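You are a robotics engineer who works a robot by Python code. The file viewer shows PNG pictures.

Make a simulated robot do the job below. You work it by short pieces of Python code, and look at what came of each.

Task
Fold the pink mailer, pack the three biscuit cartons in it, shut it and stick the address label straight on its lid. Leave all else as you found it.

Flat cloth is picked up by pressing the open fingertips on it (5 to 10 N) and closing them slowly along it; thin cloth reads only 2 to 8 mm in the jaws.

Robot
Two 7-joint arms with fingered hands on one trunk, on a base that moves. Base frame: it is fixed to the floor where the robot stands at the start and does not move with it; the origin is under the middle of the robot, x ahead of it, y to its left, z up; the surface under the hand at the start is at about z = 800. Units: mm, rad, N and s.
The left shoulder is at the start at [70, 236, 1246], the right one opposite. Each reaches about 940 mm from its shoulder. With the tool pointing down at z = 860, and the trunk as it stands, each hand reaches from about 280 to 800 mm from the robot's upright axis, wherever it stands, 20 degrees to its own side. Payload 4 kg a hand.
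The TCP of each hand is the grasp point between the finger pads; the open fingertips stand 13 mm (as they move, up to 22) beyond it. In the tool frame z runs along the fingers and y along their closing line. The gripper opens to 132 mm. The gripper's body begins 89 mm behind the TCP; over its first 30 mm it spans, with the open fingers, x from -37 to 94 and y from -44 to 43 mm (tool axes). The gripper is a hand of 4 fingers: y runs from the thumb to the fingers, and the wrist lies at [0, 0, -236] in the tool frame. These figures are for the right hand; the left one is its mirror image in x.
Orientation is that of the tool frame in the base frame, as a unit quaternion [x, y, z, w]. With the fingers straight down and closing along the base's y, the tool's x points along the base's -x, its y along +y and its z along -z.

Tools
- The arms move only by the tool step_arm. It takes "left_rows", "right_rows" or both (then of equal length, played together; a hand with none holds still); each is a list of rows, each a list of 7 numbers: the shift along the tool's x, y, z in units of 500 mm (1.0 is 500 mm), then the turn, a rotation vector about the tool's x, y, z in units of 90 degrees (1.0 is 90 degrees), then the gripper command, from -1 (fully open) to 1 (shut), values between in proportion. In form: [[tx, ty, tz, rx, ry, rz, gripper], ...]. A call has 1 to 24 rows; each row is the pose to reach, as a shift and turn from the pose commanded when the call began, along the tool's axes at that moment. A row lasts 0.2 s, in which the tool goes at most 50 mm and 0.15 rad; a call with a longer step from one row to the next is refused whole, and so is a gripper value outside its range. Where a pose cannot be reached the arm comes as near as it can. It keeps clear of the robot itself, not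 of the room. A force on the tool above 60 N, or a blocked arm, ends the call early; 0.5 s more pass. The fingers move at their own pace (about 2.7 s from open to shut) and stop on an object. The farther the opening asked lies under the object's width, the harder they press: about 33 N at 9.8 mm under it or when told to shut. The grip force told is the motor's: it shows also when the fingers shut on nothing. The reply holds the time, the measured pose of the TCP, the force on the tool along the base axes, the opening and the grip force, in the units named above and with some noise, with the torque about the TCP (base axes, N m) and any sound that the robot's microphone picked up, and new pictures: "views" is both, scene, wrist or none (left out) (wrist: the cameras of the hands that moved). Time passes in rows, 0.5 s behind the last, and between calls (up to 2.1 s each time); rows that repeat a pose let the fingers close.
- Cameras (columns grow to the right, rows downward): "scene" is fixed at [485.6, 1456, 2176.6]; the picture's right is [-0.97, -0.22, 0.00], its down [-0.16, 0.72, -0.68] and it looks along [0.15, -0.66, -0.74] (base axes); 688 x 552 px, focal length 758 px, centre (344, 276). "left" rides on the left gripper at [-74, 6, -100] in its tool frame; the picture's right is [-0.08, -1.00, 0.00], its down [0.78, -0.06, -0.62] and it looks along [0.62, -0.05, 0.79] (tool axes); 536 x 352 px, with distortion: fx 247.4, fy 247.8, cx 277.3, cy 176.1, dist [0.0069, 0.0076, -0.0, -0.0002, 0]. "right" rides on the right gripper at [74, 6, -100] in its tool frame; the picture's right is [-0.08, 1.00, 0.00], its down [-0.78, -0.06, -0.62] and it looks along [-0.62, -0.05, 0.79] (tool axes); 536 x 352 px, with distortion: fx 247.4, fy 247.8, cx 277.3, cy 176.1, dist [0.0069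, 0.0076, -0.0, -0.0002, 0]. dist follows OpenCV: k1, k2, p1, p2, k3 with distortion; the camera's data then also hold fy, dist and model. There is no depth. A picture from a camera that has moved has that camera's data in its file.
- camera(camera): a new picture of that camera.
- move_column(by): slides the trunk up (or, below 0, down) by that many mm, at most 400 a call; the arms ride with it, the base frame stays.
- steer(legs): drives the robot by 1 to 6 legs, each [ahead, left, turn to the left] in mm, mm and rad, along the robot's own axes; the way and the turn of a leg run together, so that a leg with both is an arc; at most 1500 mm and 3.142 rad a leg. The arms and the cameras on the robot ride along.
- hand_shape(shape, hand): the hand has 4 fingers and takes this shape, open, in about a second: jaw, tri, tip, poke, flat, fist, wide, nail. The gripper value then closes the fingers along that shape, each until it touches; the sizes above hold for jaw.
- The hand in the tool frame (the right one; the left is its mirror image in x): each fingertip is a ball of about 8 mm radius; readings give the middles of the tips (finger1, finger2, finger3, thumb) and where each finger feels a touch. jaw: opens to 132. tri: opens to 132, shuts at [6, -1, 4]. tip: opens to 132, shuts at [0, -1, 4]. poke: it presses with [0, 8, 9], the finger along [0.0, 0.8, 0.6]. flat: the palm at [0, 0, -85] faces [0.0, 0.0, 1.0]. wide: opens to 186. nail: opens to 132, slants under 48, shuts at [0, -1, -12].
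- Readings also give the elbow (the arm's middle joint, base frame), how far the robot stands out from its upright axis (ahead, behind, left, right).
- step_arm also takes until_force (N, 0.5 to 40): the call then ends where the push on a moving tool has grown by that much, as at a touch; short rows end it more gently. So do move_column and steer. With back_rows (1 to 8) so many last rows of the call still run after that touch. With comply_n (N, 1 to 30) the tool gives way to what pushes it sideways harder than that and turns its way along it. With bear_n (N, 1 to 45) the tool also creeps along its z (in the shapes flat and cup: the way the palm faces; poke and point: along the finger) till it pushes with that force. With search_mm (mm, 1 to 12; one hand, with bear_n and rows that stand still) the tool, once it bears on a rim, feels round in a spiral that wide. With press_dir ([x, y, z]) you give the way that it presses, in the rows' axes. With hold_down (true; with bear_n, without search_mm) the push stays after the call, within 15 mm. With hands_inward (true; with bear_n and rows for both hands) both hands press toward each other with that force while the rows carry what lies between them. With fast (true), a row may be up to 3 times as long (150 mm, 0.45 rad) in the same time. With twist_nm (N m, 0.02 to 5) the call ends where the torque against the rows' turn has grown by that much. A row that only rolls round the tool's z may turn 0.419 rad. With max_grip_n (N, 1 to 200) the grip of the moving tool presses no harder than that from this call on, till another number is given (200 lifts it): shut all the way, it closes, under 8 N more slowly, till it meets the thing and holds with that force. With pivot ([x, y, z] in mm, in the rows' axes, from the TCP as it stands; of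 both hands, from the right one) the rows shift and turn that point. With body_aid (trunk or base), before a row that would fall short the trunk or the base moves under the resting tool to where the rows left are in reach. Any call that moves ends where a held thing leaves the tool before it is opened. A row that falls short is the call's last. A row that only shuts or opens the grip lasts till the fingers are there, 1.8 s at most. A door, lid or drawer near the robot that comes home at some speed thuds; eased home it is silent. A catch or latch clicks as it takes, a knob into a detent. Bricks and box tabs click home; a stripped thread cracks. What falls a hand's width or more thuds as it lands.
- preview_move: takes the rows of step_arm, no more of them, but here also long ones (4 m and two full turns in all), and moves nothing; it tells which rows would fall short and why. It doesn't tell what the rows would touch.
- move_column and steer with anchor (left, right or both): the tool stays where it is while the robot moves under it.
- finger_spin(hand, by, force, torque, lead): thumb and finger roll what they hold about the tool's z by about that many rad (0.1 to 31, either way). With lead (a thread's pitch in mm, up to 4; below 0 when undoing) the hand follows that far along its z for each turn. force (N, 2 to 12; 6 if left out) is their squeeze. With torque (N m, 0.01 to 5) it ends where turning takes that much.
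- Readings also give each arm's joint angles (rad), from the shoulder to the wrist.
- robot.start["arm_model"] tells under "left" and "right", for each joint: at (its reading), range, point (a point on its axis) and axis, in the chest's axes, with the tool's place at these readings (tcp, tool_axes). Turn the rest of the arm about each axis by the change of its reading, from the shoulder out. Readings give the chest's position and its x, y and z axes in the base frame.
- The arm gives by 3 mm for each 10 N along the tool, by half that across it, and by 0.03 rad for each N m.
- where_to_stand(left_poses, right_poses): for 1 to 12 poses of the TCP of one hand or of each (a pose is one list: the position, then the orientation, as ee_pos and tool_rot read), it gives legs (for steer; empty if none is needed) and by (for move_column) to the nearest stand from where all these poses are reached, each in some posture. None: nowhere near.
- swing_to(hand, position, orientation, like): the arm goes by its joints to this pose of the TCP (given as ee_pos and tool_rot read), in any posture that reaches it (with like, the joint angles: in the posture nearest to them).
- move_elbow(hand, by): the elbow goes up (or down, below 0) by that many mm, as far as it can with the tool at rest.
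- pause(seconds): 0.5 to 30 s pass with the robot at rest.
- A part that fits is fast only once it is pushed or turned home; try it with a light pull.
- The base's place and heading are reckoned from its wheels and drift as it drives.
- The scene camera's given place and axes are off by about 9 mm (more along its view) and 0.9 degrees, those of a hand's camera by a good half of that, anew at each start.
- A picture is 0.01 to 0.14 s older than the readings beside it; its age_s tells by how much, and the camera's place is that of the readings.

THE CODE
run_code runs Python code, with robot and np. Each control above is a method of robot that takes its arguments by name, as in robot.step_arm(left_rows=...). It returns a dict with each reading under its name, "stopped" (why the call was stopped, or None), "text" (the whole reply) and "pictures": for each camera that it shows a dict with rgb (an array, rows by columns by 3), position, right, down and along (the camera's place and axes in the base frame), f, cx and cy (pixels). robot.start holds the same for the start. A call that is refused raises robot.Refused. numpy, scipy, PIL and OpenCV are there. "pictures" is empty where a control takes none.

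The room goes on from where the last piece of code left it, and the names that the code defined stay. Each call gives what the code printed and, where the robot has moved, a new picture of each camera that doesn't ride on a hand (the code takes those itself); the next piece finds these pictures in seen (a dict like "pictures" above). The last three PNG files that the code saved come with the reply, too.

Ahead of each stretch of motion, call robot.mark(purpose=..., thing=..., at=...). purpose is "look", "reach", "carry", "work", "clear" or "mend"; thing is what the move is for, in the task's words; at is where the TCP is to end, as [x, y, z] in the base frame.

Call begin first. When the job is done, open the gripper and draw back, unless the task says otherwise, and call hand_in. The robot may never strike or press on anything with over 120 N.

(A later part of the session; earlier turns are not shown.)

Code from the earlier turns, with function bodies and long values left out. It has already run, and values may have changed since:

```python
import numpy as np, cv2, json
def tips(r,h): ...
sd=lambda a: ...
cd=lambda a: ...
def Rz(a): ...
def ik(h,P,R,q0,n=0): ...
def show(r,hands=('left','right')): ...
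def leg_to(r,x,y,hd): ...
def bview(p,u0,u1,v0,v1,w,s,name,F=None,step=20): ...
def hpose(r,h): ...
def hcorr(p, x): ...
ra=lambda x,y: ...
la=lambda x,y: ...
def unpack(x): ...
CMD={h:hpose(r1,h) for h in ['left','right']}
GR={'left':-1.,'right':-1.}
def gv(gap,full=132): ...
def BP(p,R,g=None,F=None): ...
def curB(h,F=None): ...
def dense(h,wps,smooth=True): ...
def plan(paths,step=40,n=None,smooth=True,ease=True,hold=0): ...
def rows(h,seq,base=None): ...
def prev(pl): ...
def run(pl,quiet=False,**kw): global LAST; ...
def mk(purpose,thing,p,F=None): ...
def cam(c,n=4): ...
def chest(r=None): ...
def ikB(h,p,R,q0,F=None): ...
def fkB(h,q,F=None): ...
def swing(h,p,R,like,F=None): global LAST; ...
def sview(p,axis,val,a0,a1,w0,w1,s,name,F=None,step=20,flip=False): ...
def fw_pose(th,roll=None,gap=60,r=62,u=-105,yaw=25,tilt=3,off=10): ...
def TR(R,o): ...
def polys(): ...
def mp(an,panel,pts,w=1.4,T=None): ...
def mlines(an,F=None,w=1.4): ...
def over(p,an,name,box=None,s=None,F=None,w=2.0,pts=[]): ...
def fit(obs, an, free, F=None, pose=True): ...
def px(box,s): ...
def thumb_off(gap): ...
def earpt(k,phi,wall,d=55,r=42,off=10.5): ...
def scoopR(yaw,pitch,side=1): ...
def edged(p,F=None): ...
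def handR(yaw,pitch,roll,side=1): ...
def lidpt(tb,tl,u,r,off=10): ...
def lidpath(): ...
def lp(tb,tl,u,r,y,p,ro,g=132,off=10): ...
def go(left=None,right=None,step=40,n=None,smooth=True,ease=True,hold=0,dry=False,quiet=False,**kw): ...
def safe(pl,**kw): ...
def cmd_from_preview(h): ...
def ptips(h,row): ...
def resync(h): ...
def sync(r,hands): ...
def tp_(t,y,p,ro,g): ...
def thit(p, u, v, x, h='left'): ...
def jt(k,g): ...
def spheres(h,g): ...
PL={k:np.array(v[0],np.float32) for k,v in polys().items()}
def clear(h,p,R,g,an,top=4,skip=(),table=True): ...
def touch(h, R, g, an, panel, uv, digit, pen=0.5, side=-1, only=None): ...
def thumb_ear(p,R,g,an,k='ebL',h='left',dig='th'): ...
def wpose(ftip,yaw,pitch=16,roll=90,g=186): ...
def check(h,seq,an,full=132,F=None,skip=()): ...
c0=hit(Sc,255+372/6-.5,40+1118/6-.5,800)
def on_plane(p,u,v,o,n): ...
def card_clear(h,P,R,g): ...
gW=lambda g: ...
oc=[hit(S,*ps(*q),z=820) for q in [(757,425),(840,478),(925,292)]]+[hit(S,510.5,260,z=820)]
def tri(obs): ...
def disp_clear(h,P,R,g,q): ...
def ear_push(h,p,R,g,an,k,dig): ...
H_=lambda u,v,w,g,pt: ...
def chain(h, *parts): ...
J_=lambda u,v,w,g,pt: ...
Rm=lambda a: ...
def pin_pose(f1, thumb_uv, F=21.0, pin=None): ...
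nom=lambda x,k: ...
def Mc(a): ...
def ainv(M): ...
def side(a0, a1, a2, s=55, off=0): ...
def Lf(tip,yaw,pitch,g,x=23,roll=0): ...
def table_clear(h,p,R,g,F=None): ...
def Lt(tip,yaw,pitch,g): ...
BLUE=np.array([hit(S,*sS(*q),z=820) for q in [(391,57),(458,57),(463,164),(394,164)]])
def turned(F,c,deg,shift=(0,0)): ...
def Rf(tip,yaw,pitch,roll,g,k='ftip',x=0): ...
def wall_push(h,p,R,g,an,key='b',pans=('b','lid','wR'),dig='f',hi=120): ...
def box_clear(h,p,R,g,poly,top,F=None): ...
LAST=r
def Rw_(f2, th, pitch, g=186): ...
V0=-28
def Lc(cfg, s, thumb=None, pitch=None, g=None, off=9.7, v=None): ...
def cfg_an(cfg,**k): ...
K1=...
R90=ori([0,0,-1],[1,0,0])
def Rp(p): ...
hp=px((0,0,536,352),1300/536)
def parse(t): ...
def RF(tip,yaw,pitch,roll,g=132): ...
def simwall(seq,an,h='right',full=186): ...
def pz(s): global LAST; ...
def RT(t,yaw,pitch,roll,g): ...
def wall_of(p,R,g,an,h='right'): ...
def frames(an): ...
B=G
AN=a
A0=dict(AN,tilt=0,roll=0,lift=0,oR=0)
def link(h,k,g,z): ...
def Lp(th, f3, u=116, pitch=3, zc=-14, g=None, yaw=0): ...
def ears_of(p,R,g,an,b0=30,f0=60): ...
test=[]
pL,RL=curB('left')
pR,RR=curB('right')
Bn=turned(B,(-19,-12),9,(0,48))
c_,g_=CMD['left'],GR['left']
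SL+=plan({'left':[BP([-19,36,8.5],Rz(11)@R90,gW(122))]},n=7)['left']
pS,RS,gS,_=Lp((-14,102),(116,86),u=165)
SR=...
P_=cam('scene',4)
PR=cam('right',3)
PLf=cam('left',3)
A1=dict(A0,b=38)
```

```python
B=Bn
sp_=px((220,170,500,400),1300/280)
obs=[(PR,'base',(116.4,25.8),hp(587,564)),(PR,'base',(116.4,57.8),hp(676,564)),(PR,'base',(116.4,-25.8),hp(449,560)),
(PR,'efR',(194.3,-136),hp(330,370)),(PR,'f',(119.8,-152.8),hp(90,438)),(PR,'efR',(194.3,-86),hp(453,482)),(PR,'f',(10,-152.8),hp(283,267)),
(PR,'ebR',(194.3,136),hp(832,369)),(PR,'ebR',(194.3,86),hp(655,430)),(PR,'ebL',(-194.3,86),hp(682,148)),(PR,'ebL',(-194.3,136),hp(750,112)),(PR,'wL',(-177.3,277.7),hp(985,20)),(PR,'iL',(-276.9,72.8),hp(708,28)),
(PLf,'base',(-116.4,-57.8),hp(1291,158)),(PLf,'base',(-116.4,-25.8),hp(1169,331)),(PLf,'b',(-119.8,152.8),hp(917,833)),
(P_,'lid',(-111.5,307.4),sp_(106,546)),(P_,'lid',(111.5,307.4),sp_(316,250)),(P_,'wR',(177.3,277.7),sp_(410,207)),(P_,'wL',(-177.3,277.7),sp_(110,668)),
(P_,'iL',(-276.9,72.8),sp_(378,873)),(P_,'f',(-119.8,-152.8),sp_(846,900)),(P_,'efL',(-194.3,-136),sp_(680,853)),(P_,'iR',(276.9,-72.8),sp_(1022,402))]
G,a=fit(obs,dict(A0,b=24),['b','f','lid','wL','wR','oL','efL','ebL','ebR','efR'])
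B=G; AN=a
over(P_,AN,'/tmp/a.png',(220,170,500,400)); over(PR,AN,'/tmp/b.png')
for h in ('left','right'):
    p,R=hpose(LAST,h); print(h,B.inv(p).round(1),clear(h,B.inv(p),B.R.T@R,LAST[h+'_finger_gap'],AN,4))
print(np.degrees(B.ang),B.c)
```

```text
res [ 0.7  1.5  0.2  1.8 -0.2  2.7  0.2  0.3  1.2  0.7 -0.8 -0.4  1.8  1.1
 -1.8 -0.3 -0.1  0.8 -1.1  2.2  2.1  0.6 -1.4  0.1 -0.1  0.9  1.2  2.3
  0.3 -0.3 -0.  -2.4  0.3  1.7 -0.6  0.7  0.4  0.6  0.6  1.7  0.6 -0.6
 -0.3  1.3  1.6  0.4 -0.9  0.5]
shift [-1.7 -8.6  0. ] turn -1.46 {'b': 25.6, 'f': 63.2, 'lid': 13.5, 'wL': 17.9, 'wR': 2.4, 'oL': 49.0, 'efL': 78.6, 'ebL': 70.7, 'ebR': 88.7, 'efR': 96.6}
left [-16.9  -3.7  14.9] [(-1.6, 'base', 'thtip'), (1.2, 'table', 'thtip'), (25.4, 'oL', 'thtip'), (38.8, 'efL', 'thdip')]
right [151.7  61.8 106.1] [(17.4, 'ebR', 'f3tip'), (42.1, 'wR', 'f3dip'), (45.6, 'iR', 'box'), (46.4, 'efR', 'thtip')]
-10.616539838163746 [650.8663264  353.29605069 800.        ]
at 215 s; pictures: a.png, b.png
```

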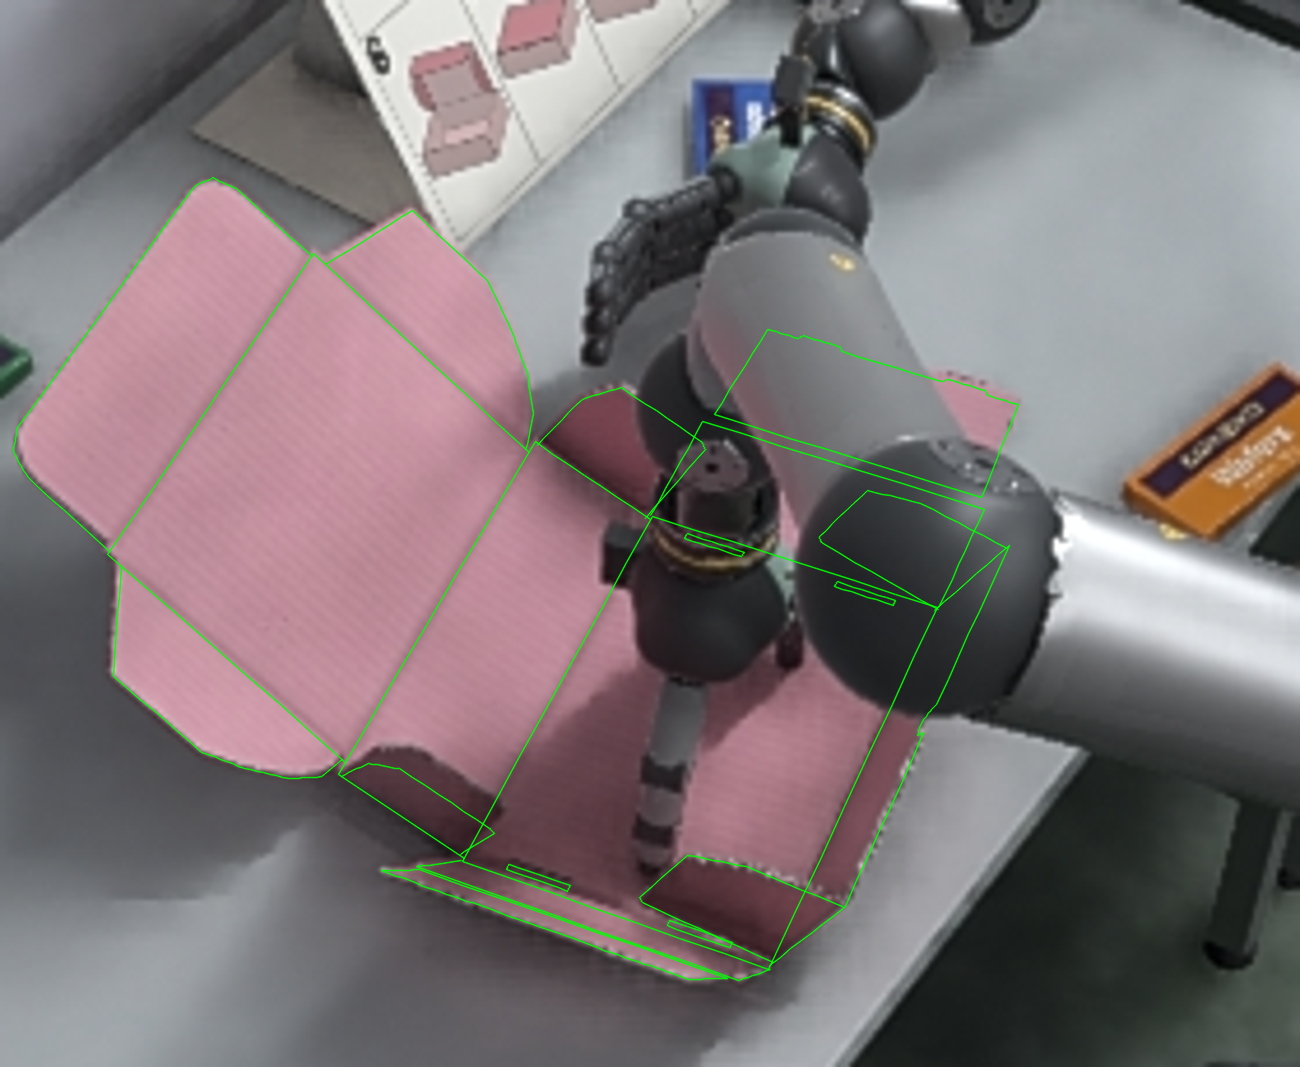

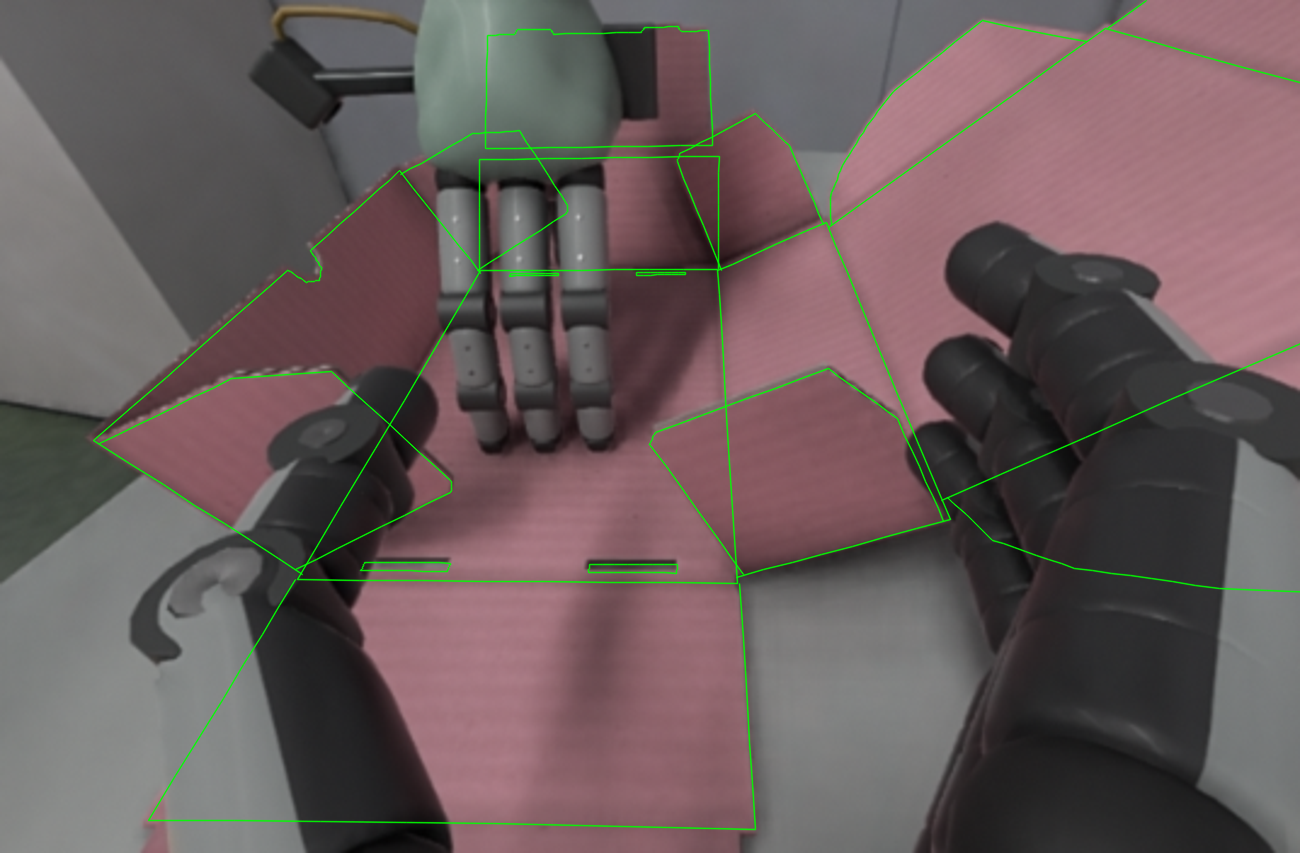

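```python
AN['ebL']=81
def arc(th,t=37,h=78.5): return np.array([79.2-(t*sd(th)-h*cd(th)),1.4+h*sd(th)+t*cd(th)])
gC=106
def LpG(f3,thw,u=116,g=gC,zc=-14,pitch=3):
    s=np.hypot(link('right','f',g,zc)-link('right','t',g,zc),23); th=np.array([f3[0]-np.sqrt(s*s-(thw-f3[1])**2),thw])
    return Lp(th,f3,u,pitch,zc,g)[:2]
W=[([143,68],92,150),([142,66],90,116),(arc(35),95,116),(arc(50),101,116),(arc(65),102,116),(arc(78),102,116),(arc(88)+[0,-.5],99,116)]
wps=[BP(*LpG(f,t,u),gW(gC)) for f,t,u in W]
SC=chain('right',(wps[:2],4),(wps[2:],11))
for i,(p,R,g) in enumerate(SC):
    pb,Rb=B.inv(p),B.R.T@R
    b=25.6
    while b<95 and [x for x in clear('right',pb,Rb,gC,dict(AN,b=b),20) if x[1]=='ebR'][0][0]<0: b+=1
    print(i,pb.round(0),round(b),clear('right',pb,Rb,gC,dict(AN,b=b),3),box_clear('right',pb,Rb,gC,BLUE,21),card_clear('right',p,R,gC))
    AN['b']=b
AN['b']=25.6
prev({'right':SC});
```

```text
0 [144.  72.  96.] 26 [(12.6, 'ebR', 'f3tip'), (25.9, 'wR', 'f3dip'), (35.5, 'iR', 'box')] 36 134
1 [133.  79.  90.] 26 [(6.2, 'ebR', 'f3tip'), (15.6, 'wR', 'f3dip'), (25.0, 'lid', 'f3tip')] 30 131
2 [117.  79.  89.] 26 [(5.3, 'ebR', 'f3tip'), (15.0, 'wR', 'f3dip'), (19.1, 'lid', 'f3tip')] 28 133
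3 [102.  77.  89.] 26 [(5.7, 'ebR', 'f3dip'), (16.6, 'wR', 'f3dip'), (17.8, 'lid', 'f3dip')] 28 137
4 [102.  68.  92.] 26 [(0.8, 'ebR', 'f3dip'), (25.3, 'wR', 'f3dip'), (26.3, 'lid', 'f3dip')] 32 146
5 [102.  60.  95.] 33 [(0.3, 'ebR', 'f3dip'), (23.6, 'wR', 'f3dip'), (24.6, 'lid', 'f3dip')] 37 155
6 [102.  51.  99.] 40 [(0.3, 'ebR', 'f3dip'), (19.8, 'efR', 'thdist'), (22.2, 'wR', 'f3dip')] 43 164
7 [102.  42. 102.] 46 [(0.5, 'ebR', 'f3dip'), (13.8, 'efR', 'thdist'), (22.5, 'wR', 'f3dip')] 49 173
8 [102.  33. 104.] 52 [(0.4, 'ebR', 'f3dip'), (8.9, 'efR', 'thdist'), (22.6, 'wR', 'f3dip')] 54 182
9 [102.  24. 105.] 58 [(0.1, 'ebR', 'f3dip'), (6.9, 'efR', 'thdist'), (22.6, 'wR', 'f3dip')] 60 190
10 [102.  15. 106.] 64 [(0.2, 'ebR', 'f3dip'), (7.4, 'efR', 'thdist'), (22.7, 'wR', 'f3dip')] 65 199
11 [102.   6. 106.] 70 [(-0.0, 'ebR', 'f3dip'), (7.9, 'efR', 'thdist'), (22.9, 'wR', 'f3dip')] 70 206
12 [102.  -3. 105.] 26 [(0.0, 'ebR', 'f3dip'), (8.1, 'efR', 'thdist'), (44.9, 'iR', 'box')] 76 214
13 [102. -12. 104.] 26 [(2.1, 'ebR', 'f3dip'), (9.8, 'efR', 'thdist'), (39.6, 'f', 'thtip')] 81 221
14 [102. -21. 101.] 26 [(3.0, 'ebR', 'f3dip'), (11.1, 'efR', 'thdip'), (31.7, 'f', 'thtip')] 85 227
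PREVIEW every row is in reach
right fingertips at the last pose, as now bent (base frame): [[672.0, 252.0, 925.0], [672.0, 251.0, 902.0], [673.0, 249.0, 879.0], [551.0, 272.0, 898.0]]
at 215 s; pictures: scene
```

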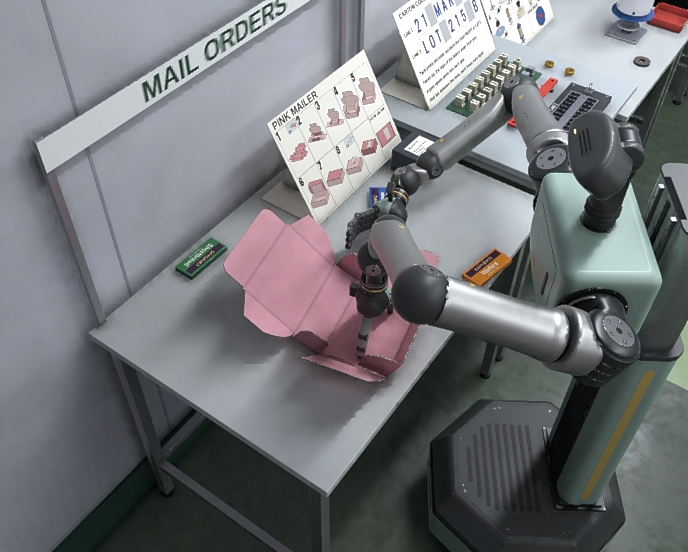

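```python
W[0]=([145,68],92,150); W[1]=([144,66],90,116)
wps=[BP(*LpG(f,t,u),gW(gC)) for f,t,u in W]
SC=chain('right',(wps[:2],4),(wps[2:],11))
mk('work','back wall of the mailer',B.inv(SC[-1][0]))
r=safe({'right':SC})
P_=cam('scene',4); PR=cam('right',3)
A1=dict(AN,b=87)
over(P_,A1,'/tmp/a.png',(260,150,500,400)); over(PR,A1,'/tmp/b.png')
print(B.inv(tips(r,'right')).round(1),r['right_fingertips'])
```

```text
t 218.8 stopped: None
  left B [-17.6  -3.3  14.8] F [-3.6 -2.8 20.7] gap 120.5 gf 0.1 q [ 1.98  0.09 -2.01  1.77 -1.09  0.33  1.36]
  right B [100.  -22.  102.9] F [0.2 0.7 2.5] gap 107.3 gf 0.1 q [ 0.93  1.52 -1.64  2.32  0.22  0.45  2.53]
   left_touch: [[-22.8, 69.7, 12.3], [0.0, 74.5, 12.1], [23.3, 73.6, 11.2], [1.1, -75.8, 12.5]] | right_touch: [-, -, [-30.1, 65.2, -17.9], -] | right joints allow a turn about the tool's z of: [0.349, -5.411] | stops so far: 1, the hardest at 64 N
   err right [-1.9 -0.9  2.4] [ 0.2  0.  -0. ]
[[ 93.7  37.6 127.7]
 [ 95.1  40.3 104.6]
 [ 96.3  40.   83. ]
 [ 96.1 -84.5  99.8]] [[22.7, 60.6, 5.0], [-0.5, 62.4, 4.8], [-22.1, 61.2, 4.7], [-0.4, -62.5, 4.0]]
at 219 s; pictures: scene, a.png, b.png
```

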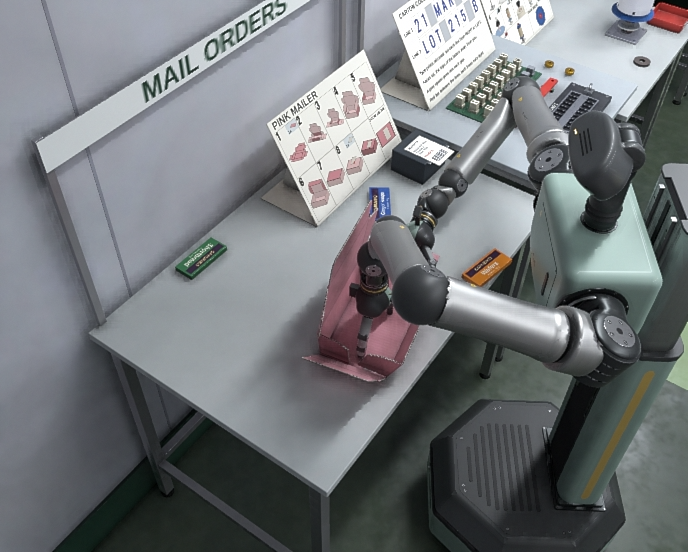

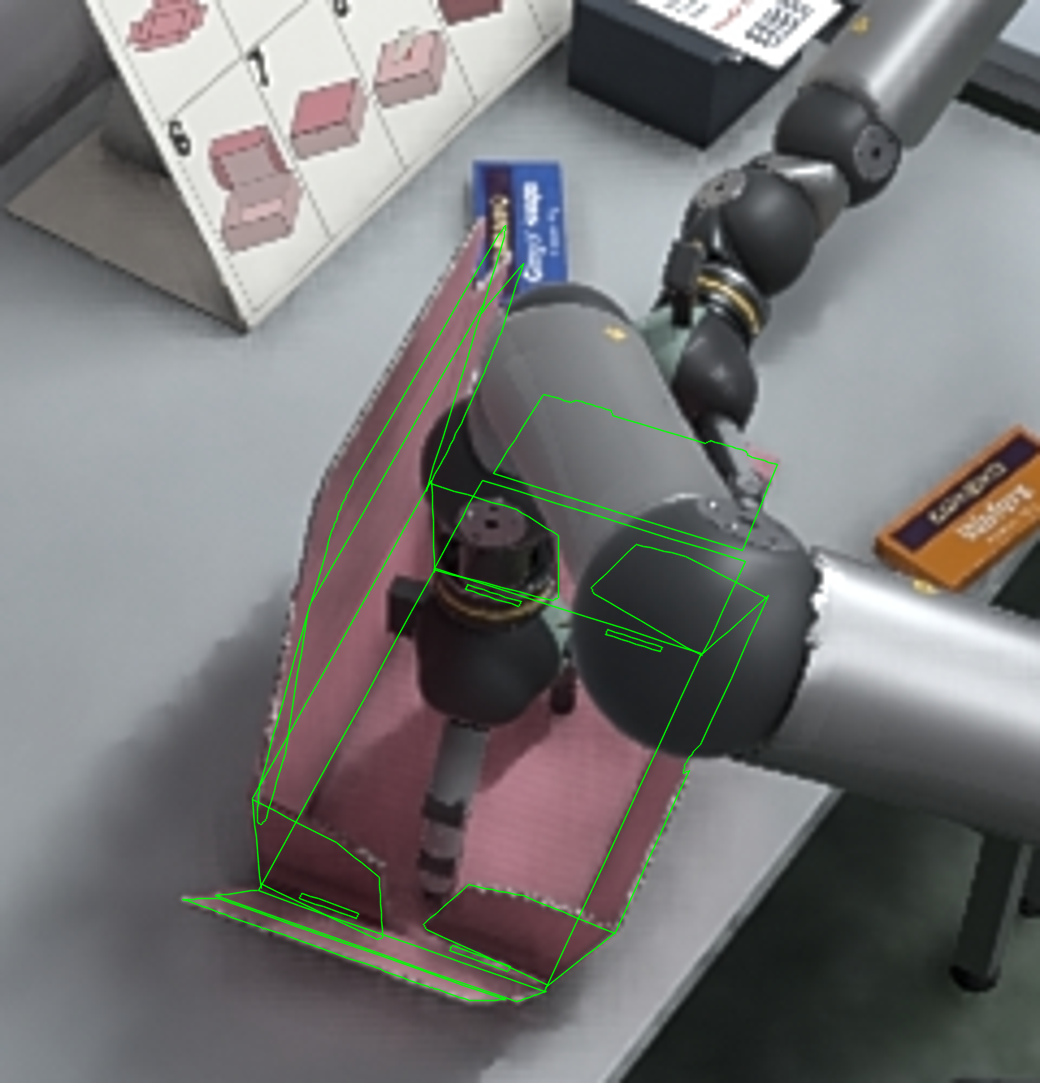

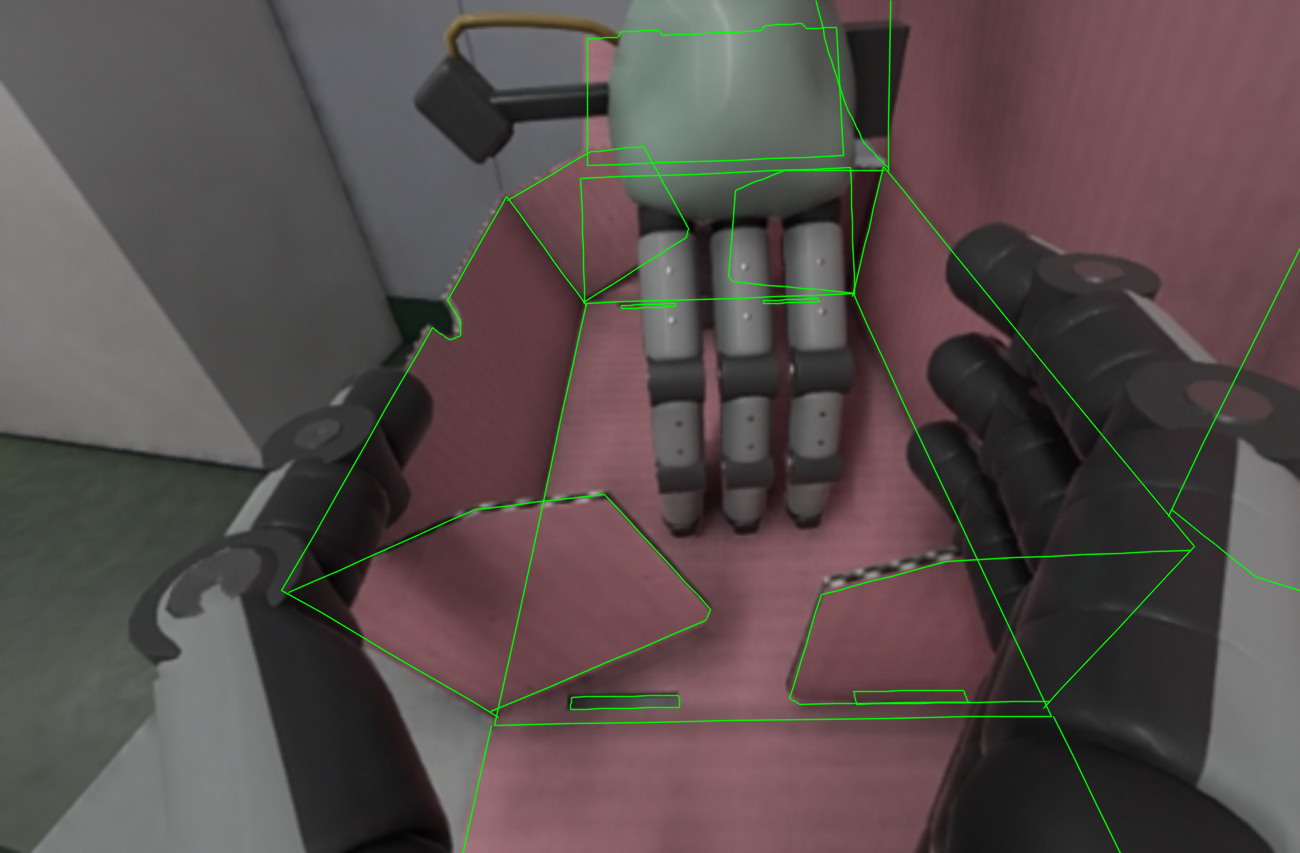

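```python
def LpT(th,f3w,u=116,g=gC,zc=-14,pitch=3):
    s=np.hypot(link('right','f',g,zc)-link('right','t',g,zc),23); f3=np.array([th[0]+np.sqrt(s*s-(f3w-th[1])**2),f3w])
    return Lp(np.array(th,float),f3,u,pitch,zc,g)[:2]
W=[((-89,87),80.5),((-80,85),84),((-70,83),87),((-61,80),88.5),((-55,75.5),89.5)]
wps=[BP(*LpT(t,f),gW(gC)) for t,f in W]
SC=plan({'right':wps},n=9,ease=False,hold=2)['right']
mk('work','front wall of the mailer',B.inv(SC[-1][0]))
r=safe({'right':SC})
P_=cam('scene',4); PR=cam('right',3)
A1=dict(AN,b=66,f=91)
over(P_,A1,'/tmp/a.png',(260,150,500,400)); over(PR,A1,'/tmp/b.png')
print(B.inv(tips(r,'right')).round(1),r['right_fingertips'])
```

```text
t 221.5 stopped: None
  left B [-17.3  -3.1  14.7] F [-3.8 -3.2 19.3] gap 120.8 gf 0.0 q [ 1.98  0.09 -2.01  1.77 -1.09  0.32  1.37]
  right B [101.    7.3  97.2] F [ 0.4  2.4 10.6] gap 106.3 gf 0.1 q [ 0.95  1.48 -1.61  2.23  0.2   0.49  2.34]
   left_mean force: [-1.9, 4.62, 18.96] | left_touch: [[-23.4, 70.9, 12.2], [-1.3, 74.2, 11.8], [22.3, 73.8, 12.3], [-0.9, -76.1, 12.1]] | right_mean force: [2.08, -0.57, 10.67] | right_touch: [-, -, [-28.1, 59.5, -18.2], [-8.6, -66.0, -17.2]] | right joints allow a turn about the tool's z of: [0.698, -5.236] | stops so far: 1, the hardest at 64 N
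   err right [-0.1  1.5  4.7] [-0.8  0.   0.1]
[[ 93.9  59.6 135. ]
 [ 95.2  67.5 113.1]
 [ 96.4  72.1  92. ]
 [ 97.9 -51.3  80.6]] [[22.7, 60.6, 5.0], [-0.5, 62.4, 4.8], [-22.1, 61.2, 4.7], [-0.2, -60.8, 4.1]]
at 222 s; pictures: scene, a.png, b.png
```

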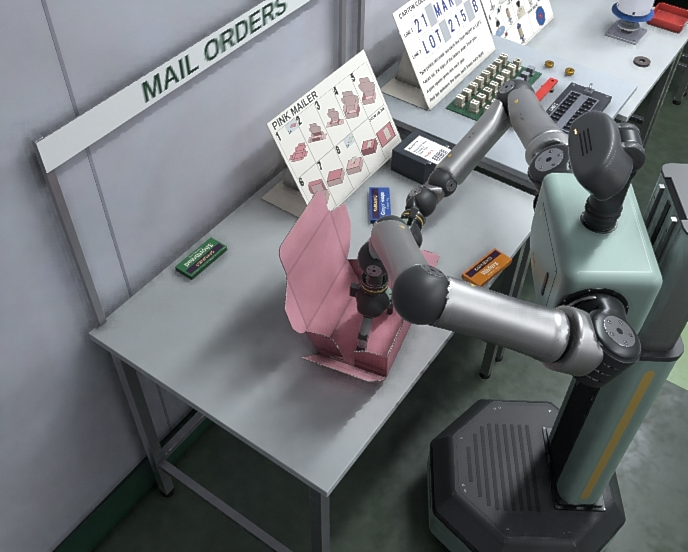

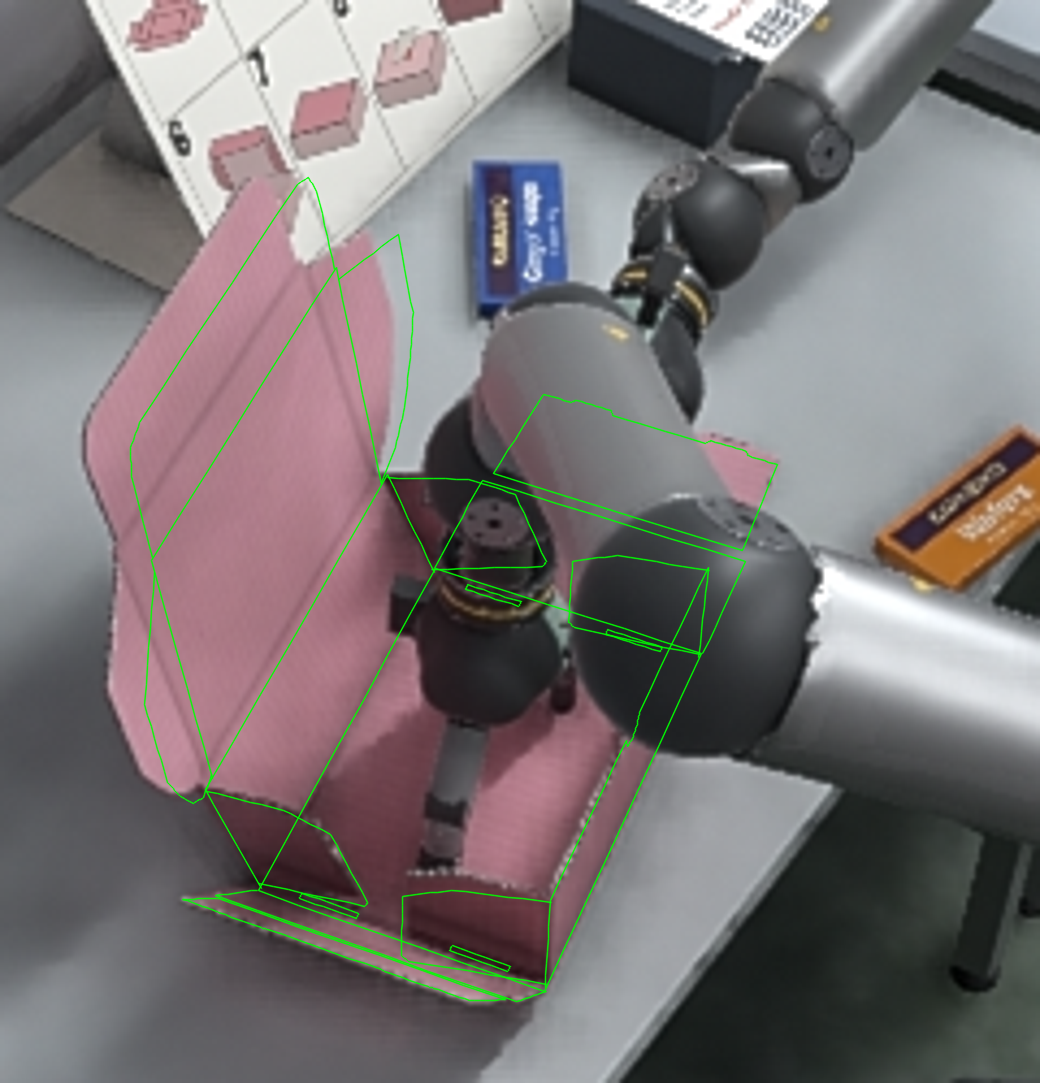

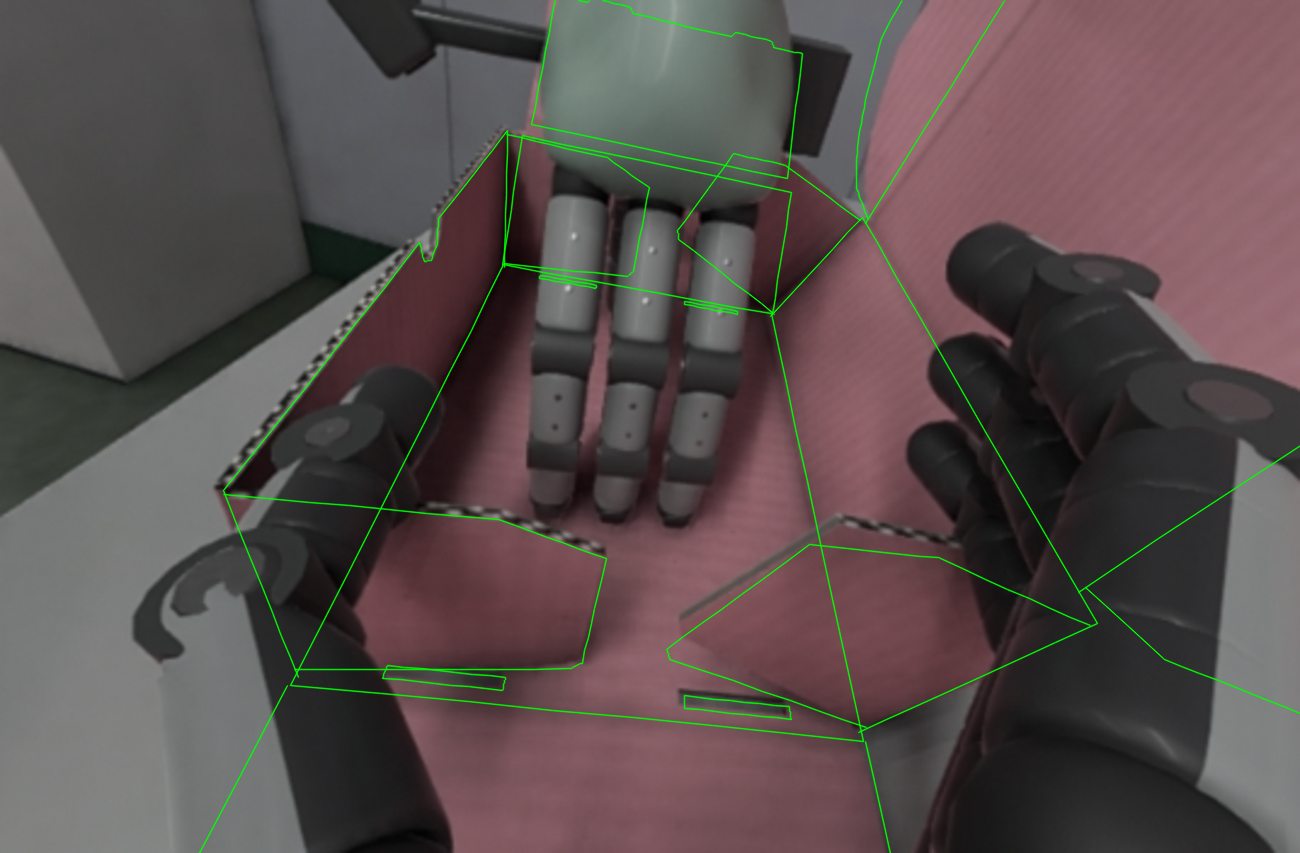

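```python
AN=dict(AN,b=61,f=91)
pR,RR=curB('right'); pL,RL=curB('left')
seqR=plan({'right':[BP(pR+[0,0.8,-1.6],RR,GR['right'])]},n=2)['right']
wl=[BP([pL[0],pL[1],22],RL,gW(122)),BP([-26,-12,85],R90,gW(122)),BP([-100,-28,172],R90,gW(105)),BP([-215,-28,182],Rp(72),gW(88)),BP([-292,-28,130],Rp(52),gW(74)),BP(K1[0][0],K1[0][1],gW(70))]
SL=chain('left',(wl[:1],4),(wl[1:],14))
print(check('left',SL,AN,186)[:6])
seqL=[(CMD['left'][0],CMD['left'][1],GR['left'])]*1+SL[:6]
mk('reach','left side wall of the mailer',K1[0][0])
r=safe({'left':seqL,'right':seqR+[seqR[-1]]*5})
print(B.inv(tips(r,'right')).round(1),r['right_fingertips'])
P_=cam('scene',4); PR=cam('right',3)
over(P_,AN,'/tmp/a.png',(260,150,500,400)); over(PR,AN,'/tmp/b.png')
```

```text
[(0, -4.2, 'base', 'f1tip'), (1, -0.9, 'base', 'f1tip'), (2, 2.5, 'base', 'f1tip'), (3, 5.9, 'base', 'f1tip'), (17, 11.2, 'iL', 'f1dip'), (16, 18.4, 'iL', 'f1tip')]
t 223.4 stopped: None
  left B [-28.3 -12.2  91. ] F [-0.2  0.5  0.2] gap 120.6 gf 0.0 q [ 2.13  0.15 -1.94  1.82 -1.16  0.46  1.3 ]
  right B [98.7  7.7 97.1] F [-0.1  2.9 16.2] gap 106.8 gf 0.1 q [ 0.95  1.48 -1.61  2.23  0.2   0.49  2.34]
   right_touch: [-, -, [-28.3, 59.1, -18.9], [-7.9, -67.0, -16.6]] | left joints allow a turn about the tool's z of: [4.538, -1.745] | right joints allow a turn about the tool's z of: [0.698, -5.236] | stops so far: 1, the hardest at 64 N
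   err left [-0.3  0.4 -0.5] [ 0.  -0.1  0.1]
   err right [-2.4  1.2  6.2] [-0.8  0.1  0. ]
[[ 91.7  60.1 134.8]
 [ 93.   68.  113. ]
 [ 94.4  73.9  91.2]
 [ 95.5 -52.9  79.5]] [[22.7, 60.6, 5.0], [-0.5, 62.4, 4.8], [-23.1, 62.3, 4.5], [-0.6, -63.1, 4.1]]
at 223 s; pictures: scene, a.png, b.png
```

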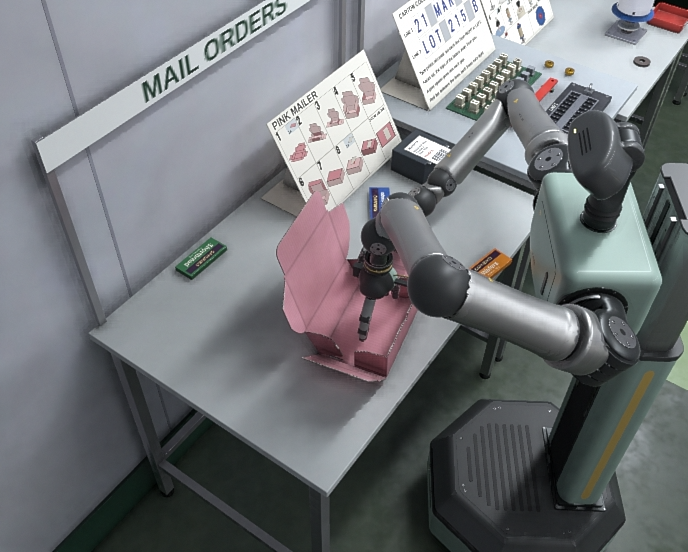

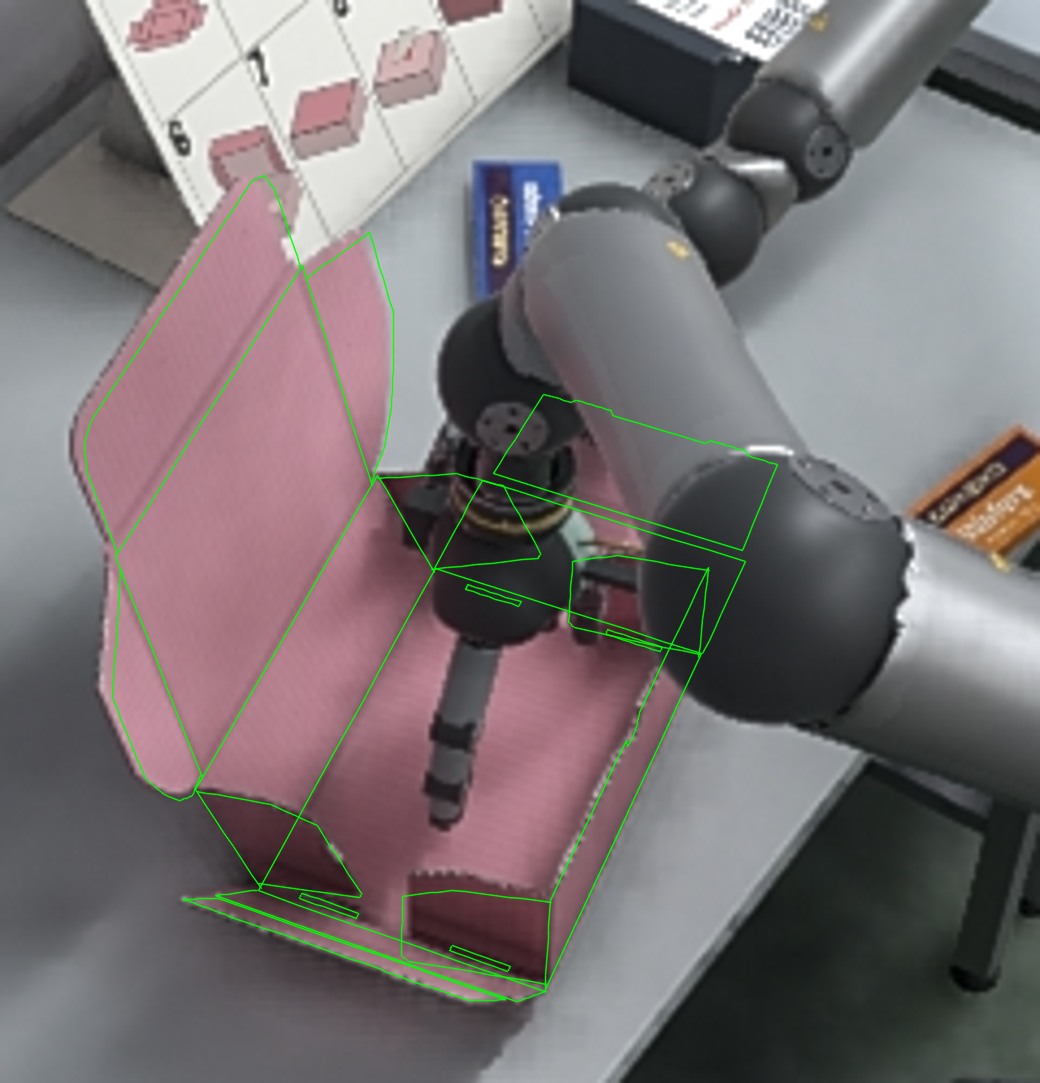

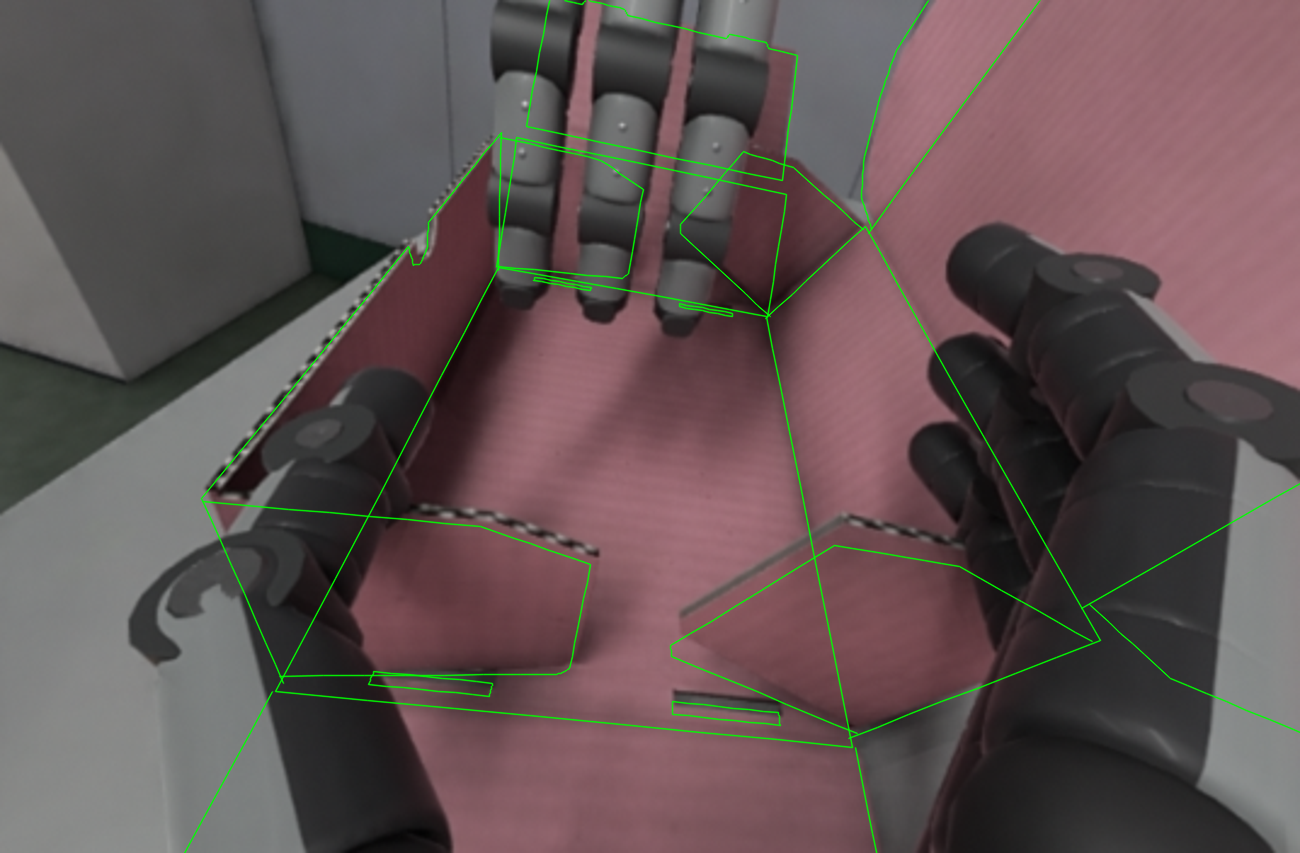

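```python
AN=dict(AN,b=60,efL=89,ebR=93,efR=97)
print(V0)
CF=[((49,1.5,1.5),dict(pitch=38,g=70,off=22)),((72,6,6),dict(pitch=27,g=70)),((91,13,13),dict(pitch=30,g=70))]
KK=[]
for cfg,kw in CF:
    p,R,g,pi=Lc(cfg,55,**kw); KK.append((p,R,g)); print(cfg,p.round(0),g,pi,clear('left',p,R,g,cfg_an(cfg),4))
wl=[BP([-100,-28,172],R90,gW(105)),BP([-215,-28,182],Rp(72),gW(88)),BP([-292,-28,130],Rp(52),gW(74)),BP(KK[0][0],KK[0][1],gW(70))]
SLa=plan({'left':wl},n=12,ease=False)['left']
print(check('left',SLa,AN,186)[:5])
SLb=chain('left',(wl,12),([BP(p,R,gW(g)) for p,R,g in KK[1:]],8))
for p,R,g in SLb: print(B.inv(p).round(0),round((1-g)/2*186),table_clear('left',B.inv(p),B.R.T@R,(1-g)/2*186))
prev({'left':SLb});
# wing and lid against the sweep of the inner panel's back edge
for b in (60,66,73):
    T=frames(dict(AN,b=b)); Wp=mp(dict(AN,b=b),'wL',PL['wL'],2.8,T); print(b,Wp.round(0).tolist())
```

```text
-28
(49, 1.5, 1.5) [-258.  -28.   62.] 70 38 [(4.6, 'iL', 'f1dip'), (15.7, 'table', 'thtip'), (57.4, 'oL', 'f1tip'), (96.4, 'ebL', 'f3tip')]
(72, 6, 6) [-186.  -28.   97.] 70 27 [(-0.0, 'iL', 'f1tip'), (46.6, 'table', 'thtip'), (49.3, 'oL', 'thtip'), (65.1, 'ebL', 'f3tip')]
(91, 13, 13) [-129.  -28.  102.] 70 30 [(0.0, 'iL', 'f1tip'), (15.7, 'oL', 'thtip'), (16.2, 'efL', 'thtip'), (43.1, 'ebL', 'thtip')]
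[(11, 4.5, 'iL', 'f1dip'), (10, 13.3, 'iL', 'f1tip'), (9, 29.9, 'iL', 'f1tip'), (4, 32.9, 'iL', 'thtip'), (8, 40.0, 'iL', 'f1tip')]
[-45. -17. 123.] 116 (109.5, 'f1tip')
[-67. -22. 151.] 112 (137.8, 'f1tip')
[-96. -27. 171.] 106 (157.6, 'f1tip')
[-130.  -30.  177.] 100 (158.1, 'thtip')
[-166.  -30.  180.] 95 (156.6, 'thtip')
[-202.  -28.  182.] 90 (154.0, 'thtip')
[-234.  -28.  179.] 85 (146.7, 'thtip')
[-265.  -28.  164.] 81 (128.1, 'thtip')
[-288.  -28.  143.] 77 (103.6, 'thtip')
[-291.  -28.  120.] 73 (78.1, 'thtip')
[-279.  -28.   91.] 71 (46.4, 'thtip')
[-258.  -28.   62.] 70 (15.7, 'thtip')
[-244.  -28.   73.] 70 (24.9, 'thtip')
[-229.  -28.   82.] 70 (33.1, 'thtip')
[-214.  -28.   89.] 70 (40.0, 'thtip')
[-197.  -28.   95.] 70 (44.8, 'thtip')
[-180.  -28.   98.] 70 (47.5, 'thtip')
[-163.  -28.  100.] 70 (49.7, 'thtip')
[-146.  -28.  101.] 70 (51.3, 'thtip')
[-129.  -28.  102.] 70 (52.1, 'thtip')
PREVIEW every row is in reach
left fingertips at the last pose, as now bent (base frame): [[617.0, 452.0, 958.0], [640.0, 447.0, 958.0], [663.0, 443.0, 958.0], [653.0, 516.0, 840.0]]
60 [[-111.0, 156.0, 206.0], [-174.0, 131.0, 191.0], [-174.0, 115.0, 138.0], [-163.0, 112.0, 116.0], [-148.0, 110.0, 92.0], [-132.0, 111.0, 76.0], [-111.0, 115.0, 68.0]]
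66 [[-111.0, 134.0, 213.0], [-174.0, 111.0, 195.0], [-174.0, 101.0, 141.0], [-163.0, 100.0, 118.0], [-148.0, 101.0, 95.0], [-132.0, 103.0, 79.0], [-111.0, 108.0, 71.0]]
73 [[-111.0, 108.0, 218.0], [-174.0, 87.0, 198.0], [-174.0, 83.0, 143.0], [-163.0, 86.0, 120.0], [-148.0, 89.0, 97.0], [-132.0, 93.0, 81.0], [-111.0, 100.0, 74.0]]
at 223 s; pictures: scene
```

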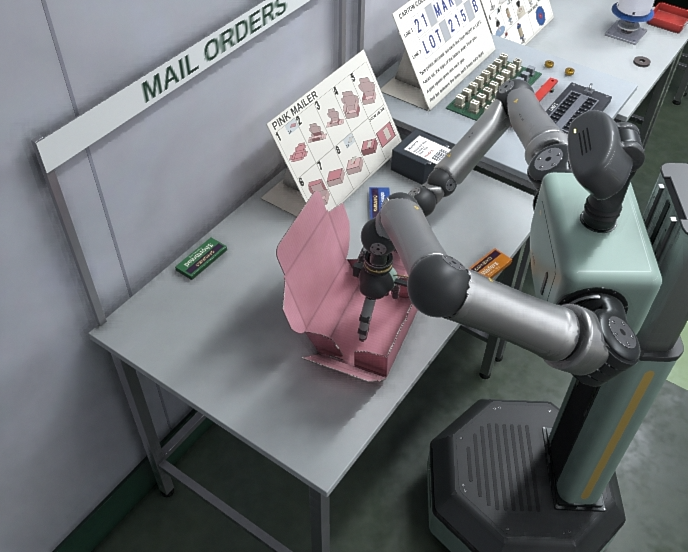

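```python
mk('work','left side wall of the mailer',KK[-1][0])
r=safe({'left':SLb})
P_=cam('scene',4); PR=cam('right',3); PLf=cam('left',3)
A1=cfg_an((91,13,13),efL=90,ebL=92)
over(P_,A1,'/tmp/a.png',(260,170,500,420)); over(PR,A1,'/tmp/b.png'); over(PLf,A1,'/tmp/c.png')
print(B.inv(tips(r,'right')).round(1),B.inv(tips(r,'left')).round(1))
```

```text
t 227.9 stopped: None
  left B [-129.5  -27.6  101.6] F [-1.6  1.5  0. ] gap 70.6 gf 0.0 q [ 1.66  0.92 -1.79  1.74 -0.74  0.92  0.8 ]
  right B [98.7  6.6 96.9] F [ 0.8  4.1 15.8] gap 107.7 gf 0.1 q [ 0.95  1.48 -1.61  2.23  0.2   0.49  2.34]
   left_touch: [[-20.9, 43.6, 15.1], [1.2, 44.3, 13.9], [24.3, 43.7, 13.5], -] | right_touch: [-, -, [-29.8, 60.3, -17.8], [-8.1, -67.6, -17.5]] | left joints allow a turn about the tool's z of: [4.189, -2.443] | stops so far: 1, the hardest at 64 N
   err left [-0.8  0.4 -0.2] [ 0.  -0.3  0. ]
[[ 91.4  59.1 134.4]
 [ 92.8  66.9 112.6]
 [ 93.1  72.8  91.4]
 [ 95.8 -54.1  79.5]] [[-104.2  -50.6  136.2]
 [-103.2  -28.   136.2]
 [-104.7   -4.3  135.8]
 [-148.6  -27.6   61.1]]
at 228 s; pictures: scene, a.png, b.png, c.png
```

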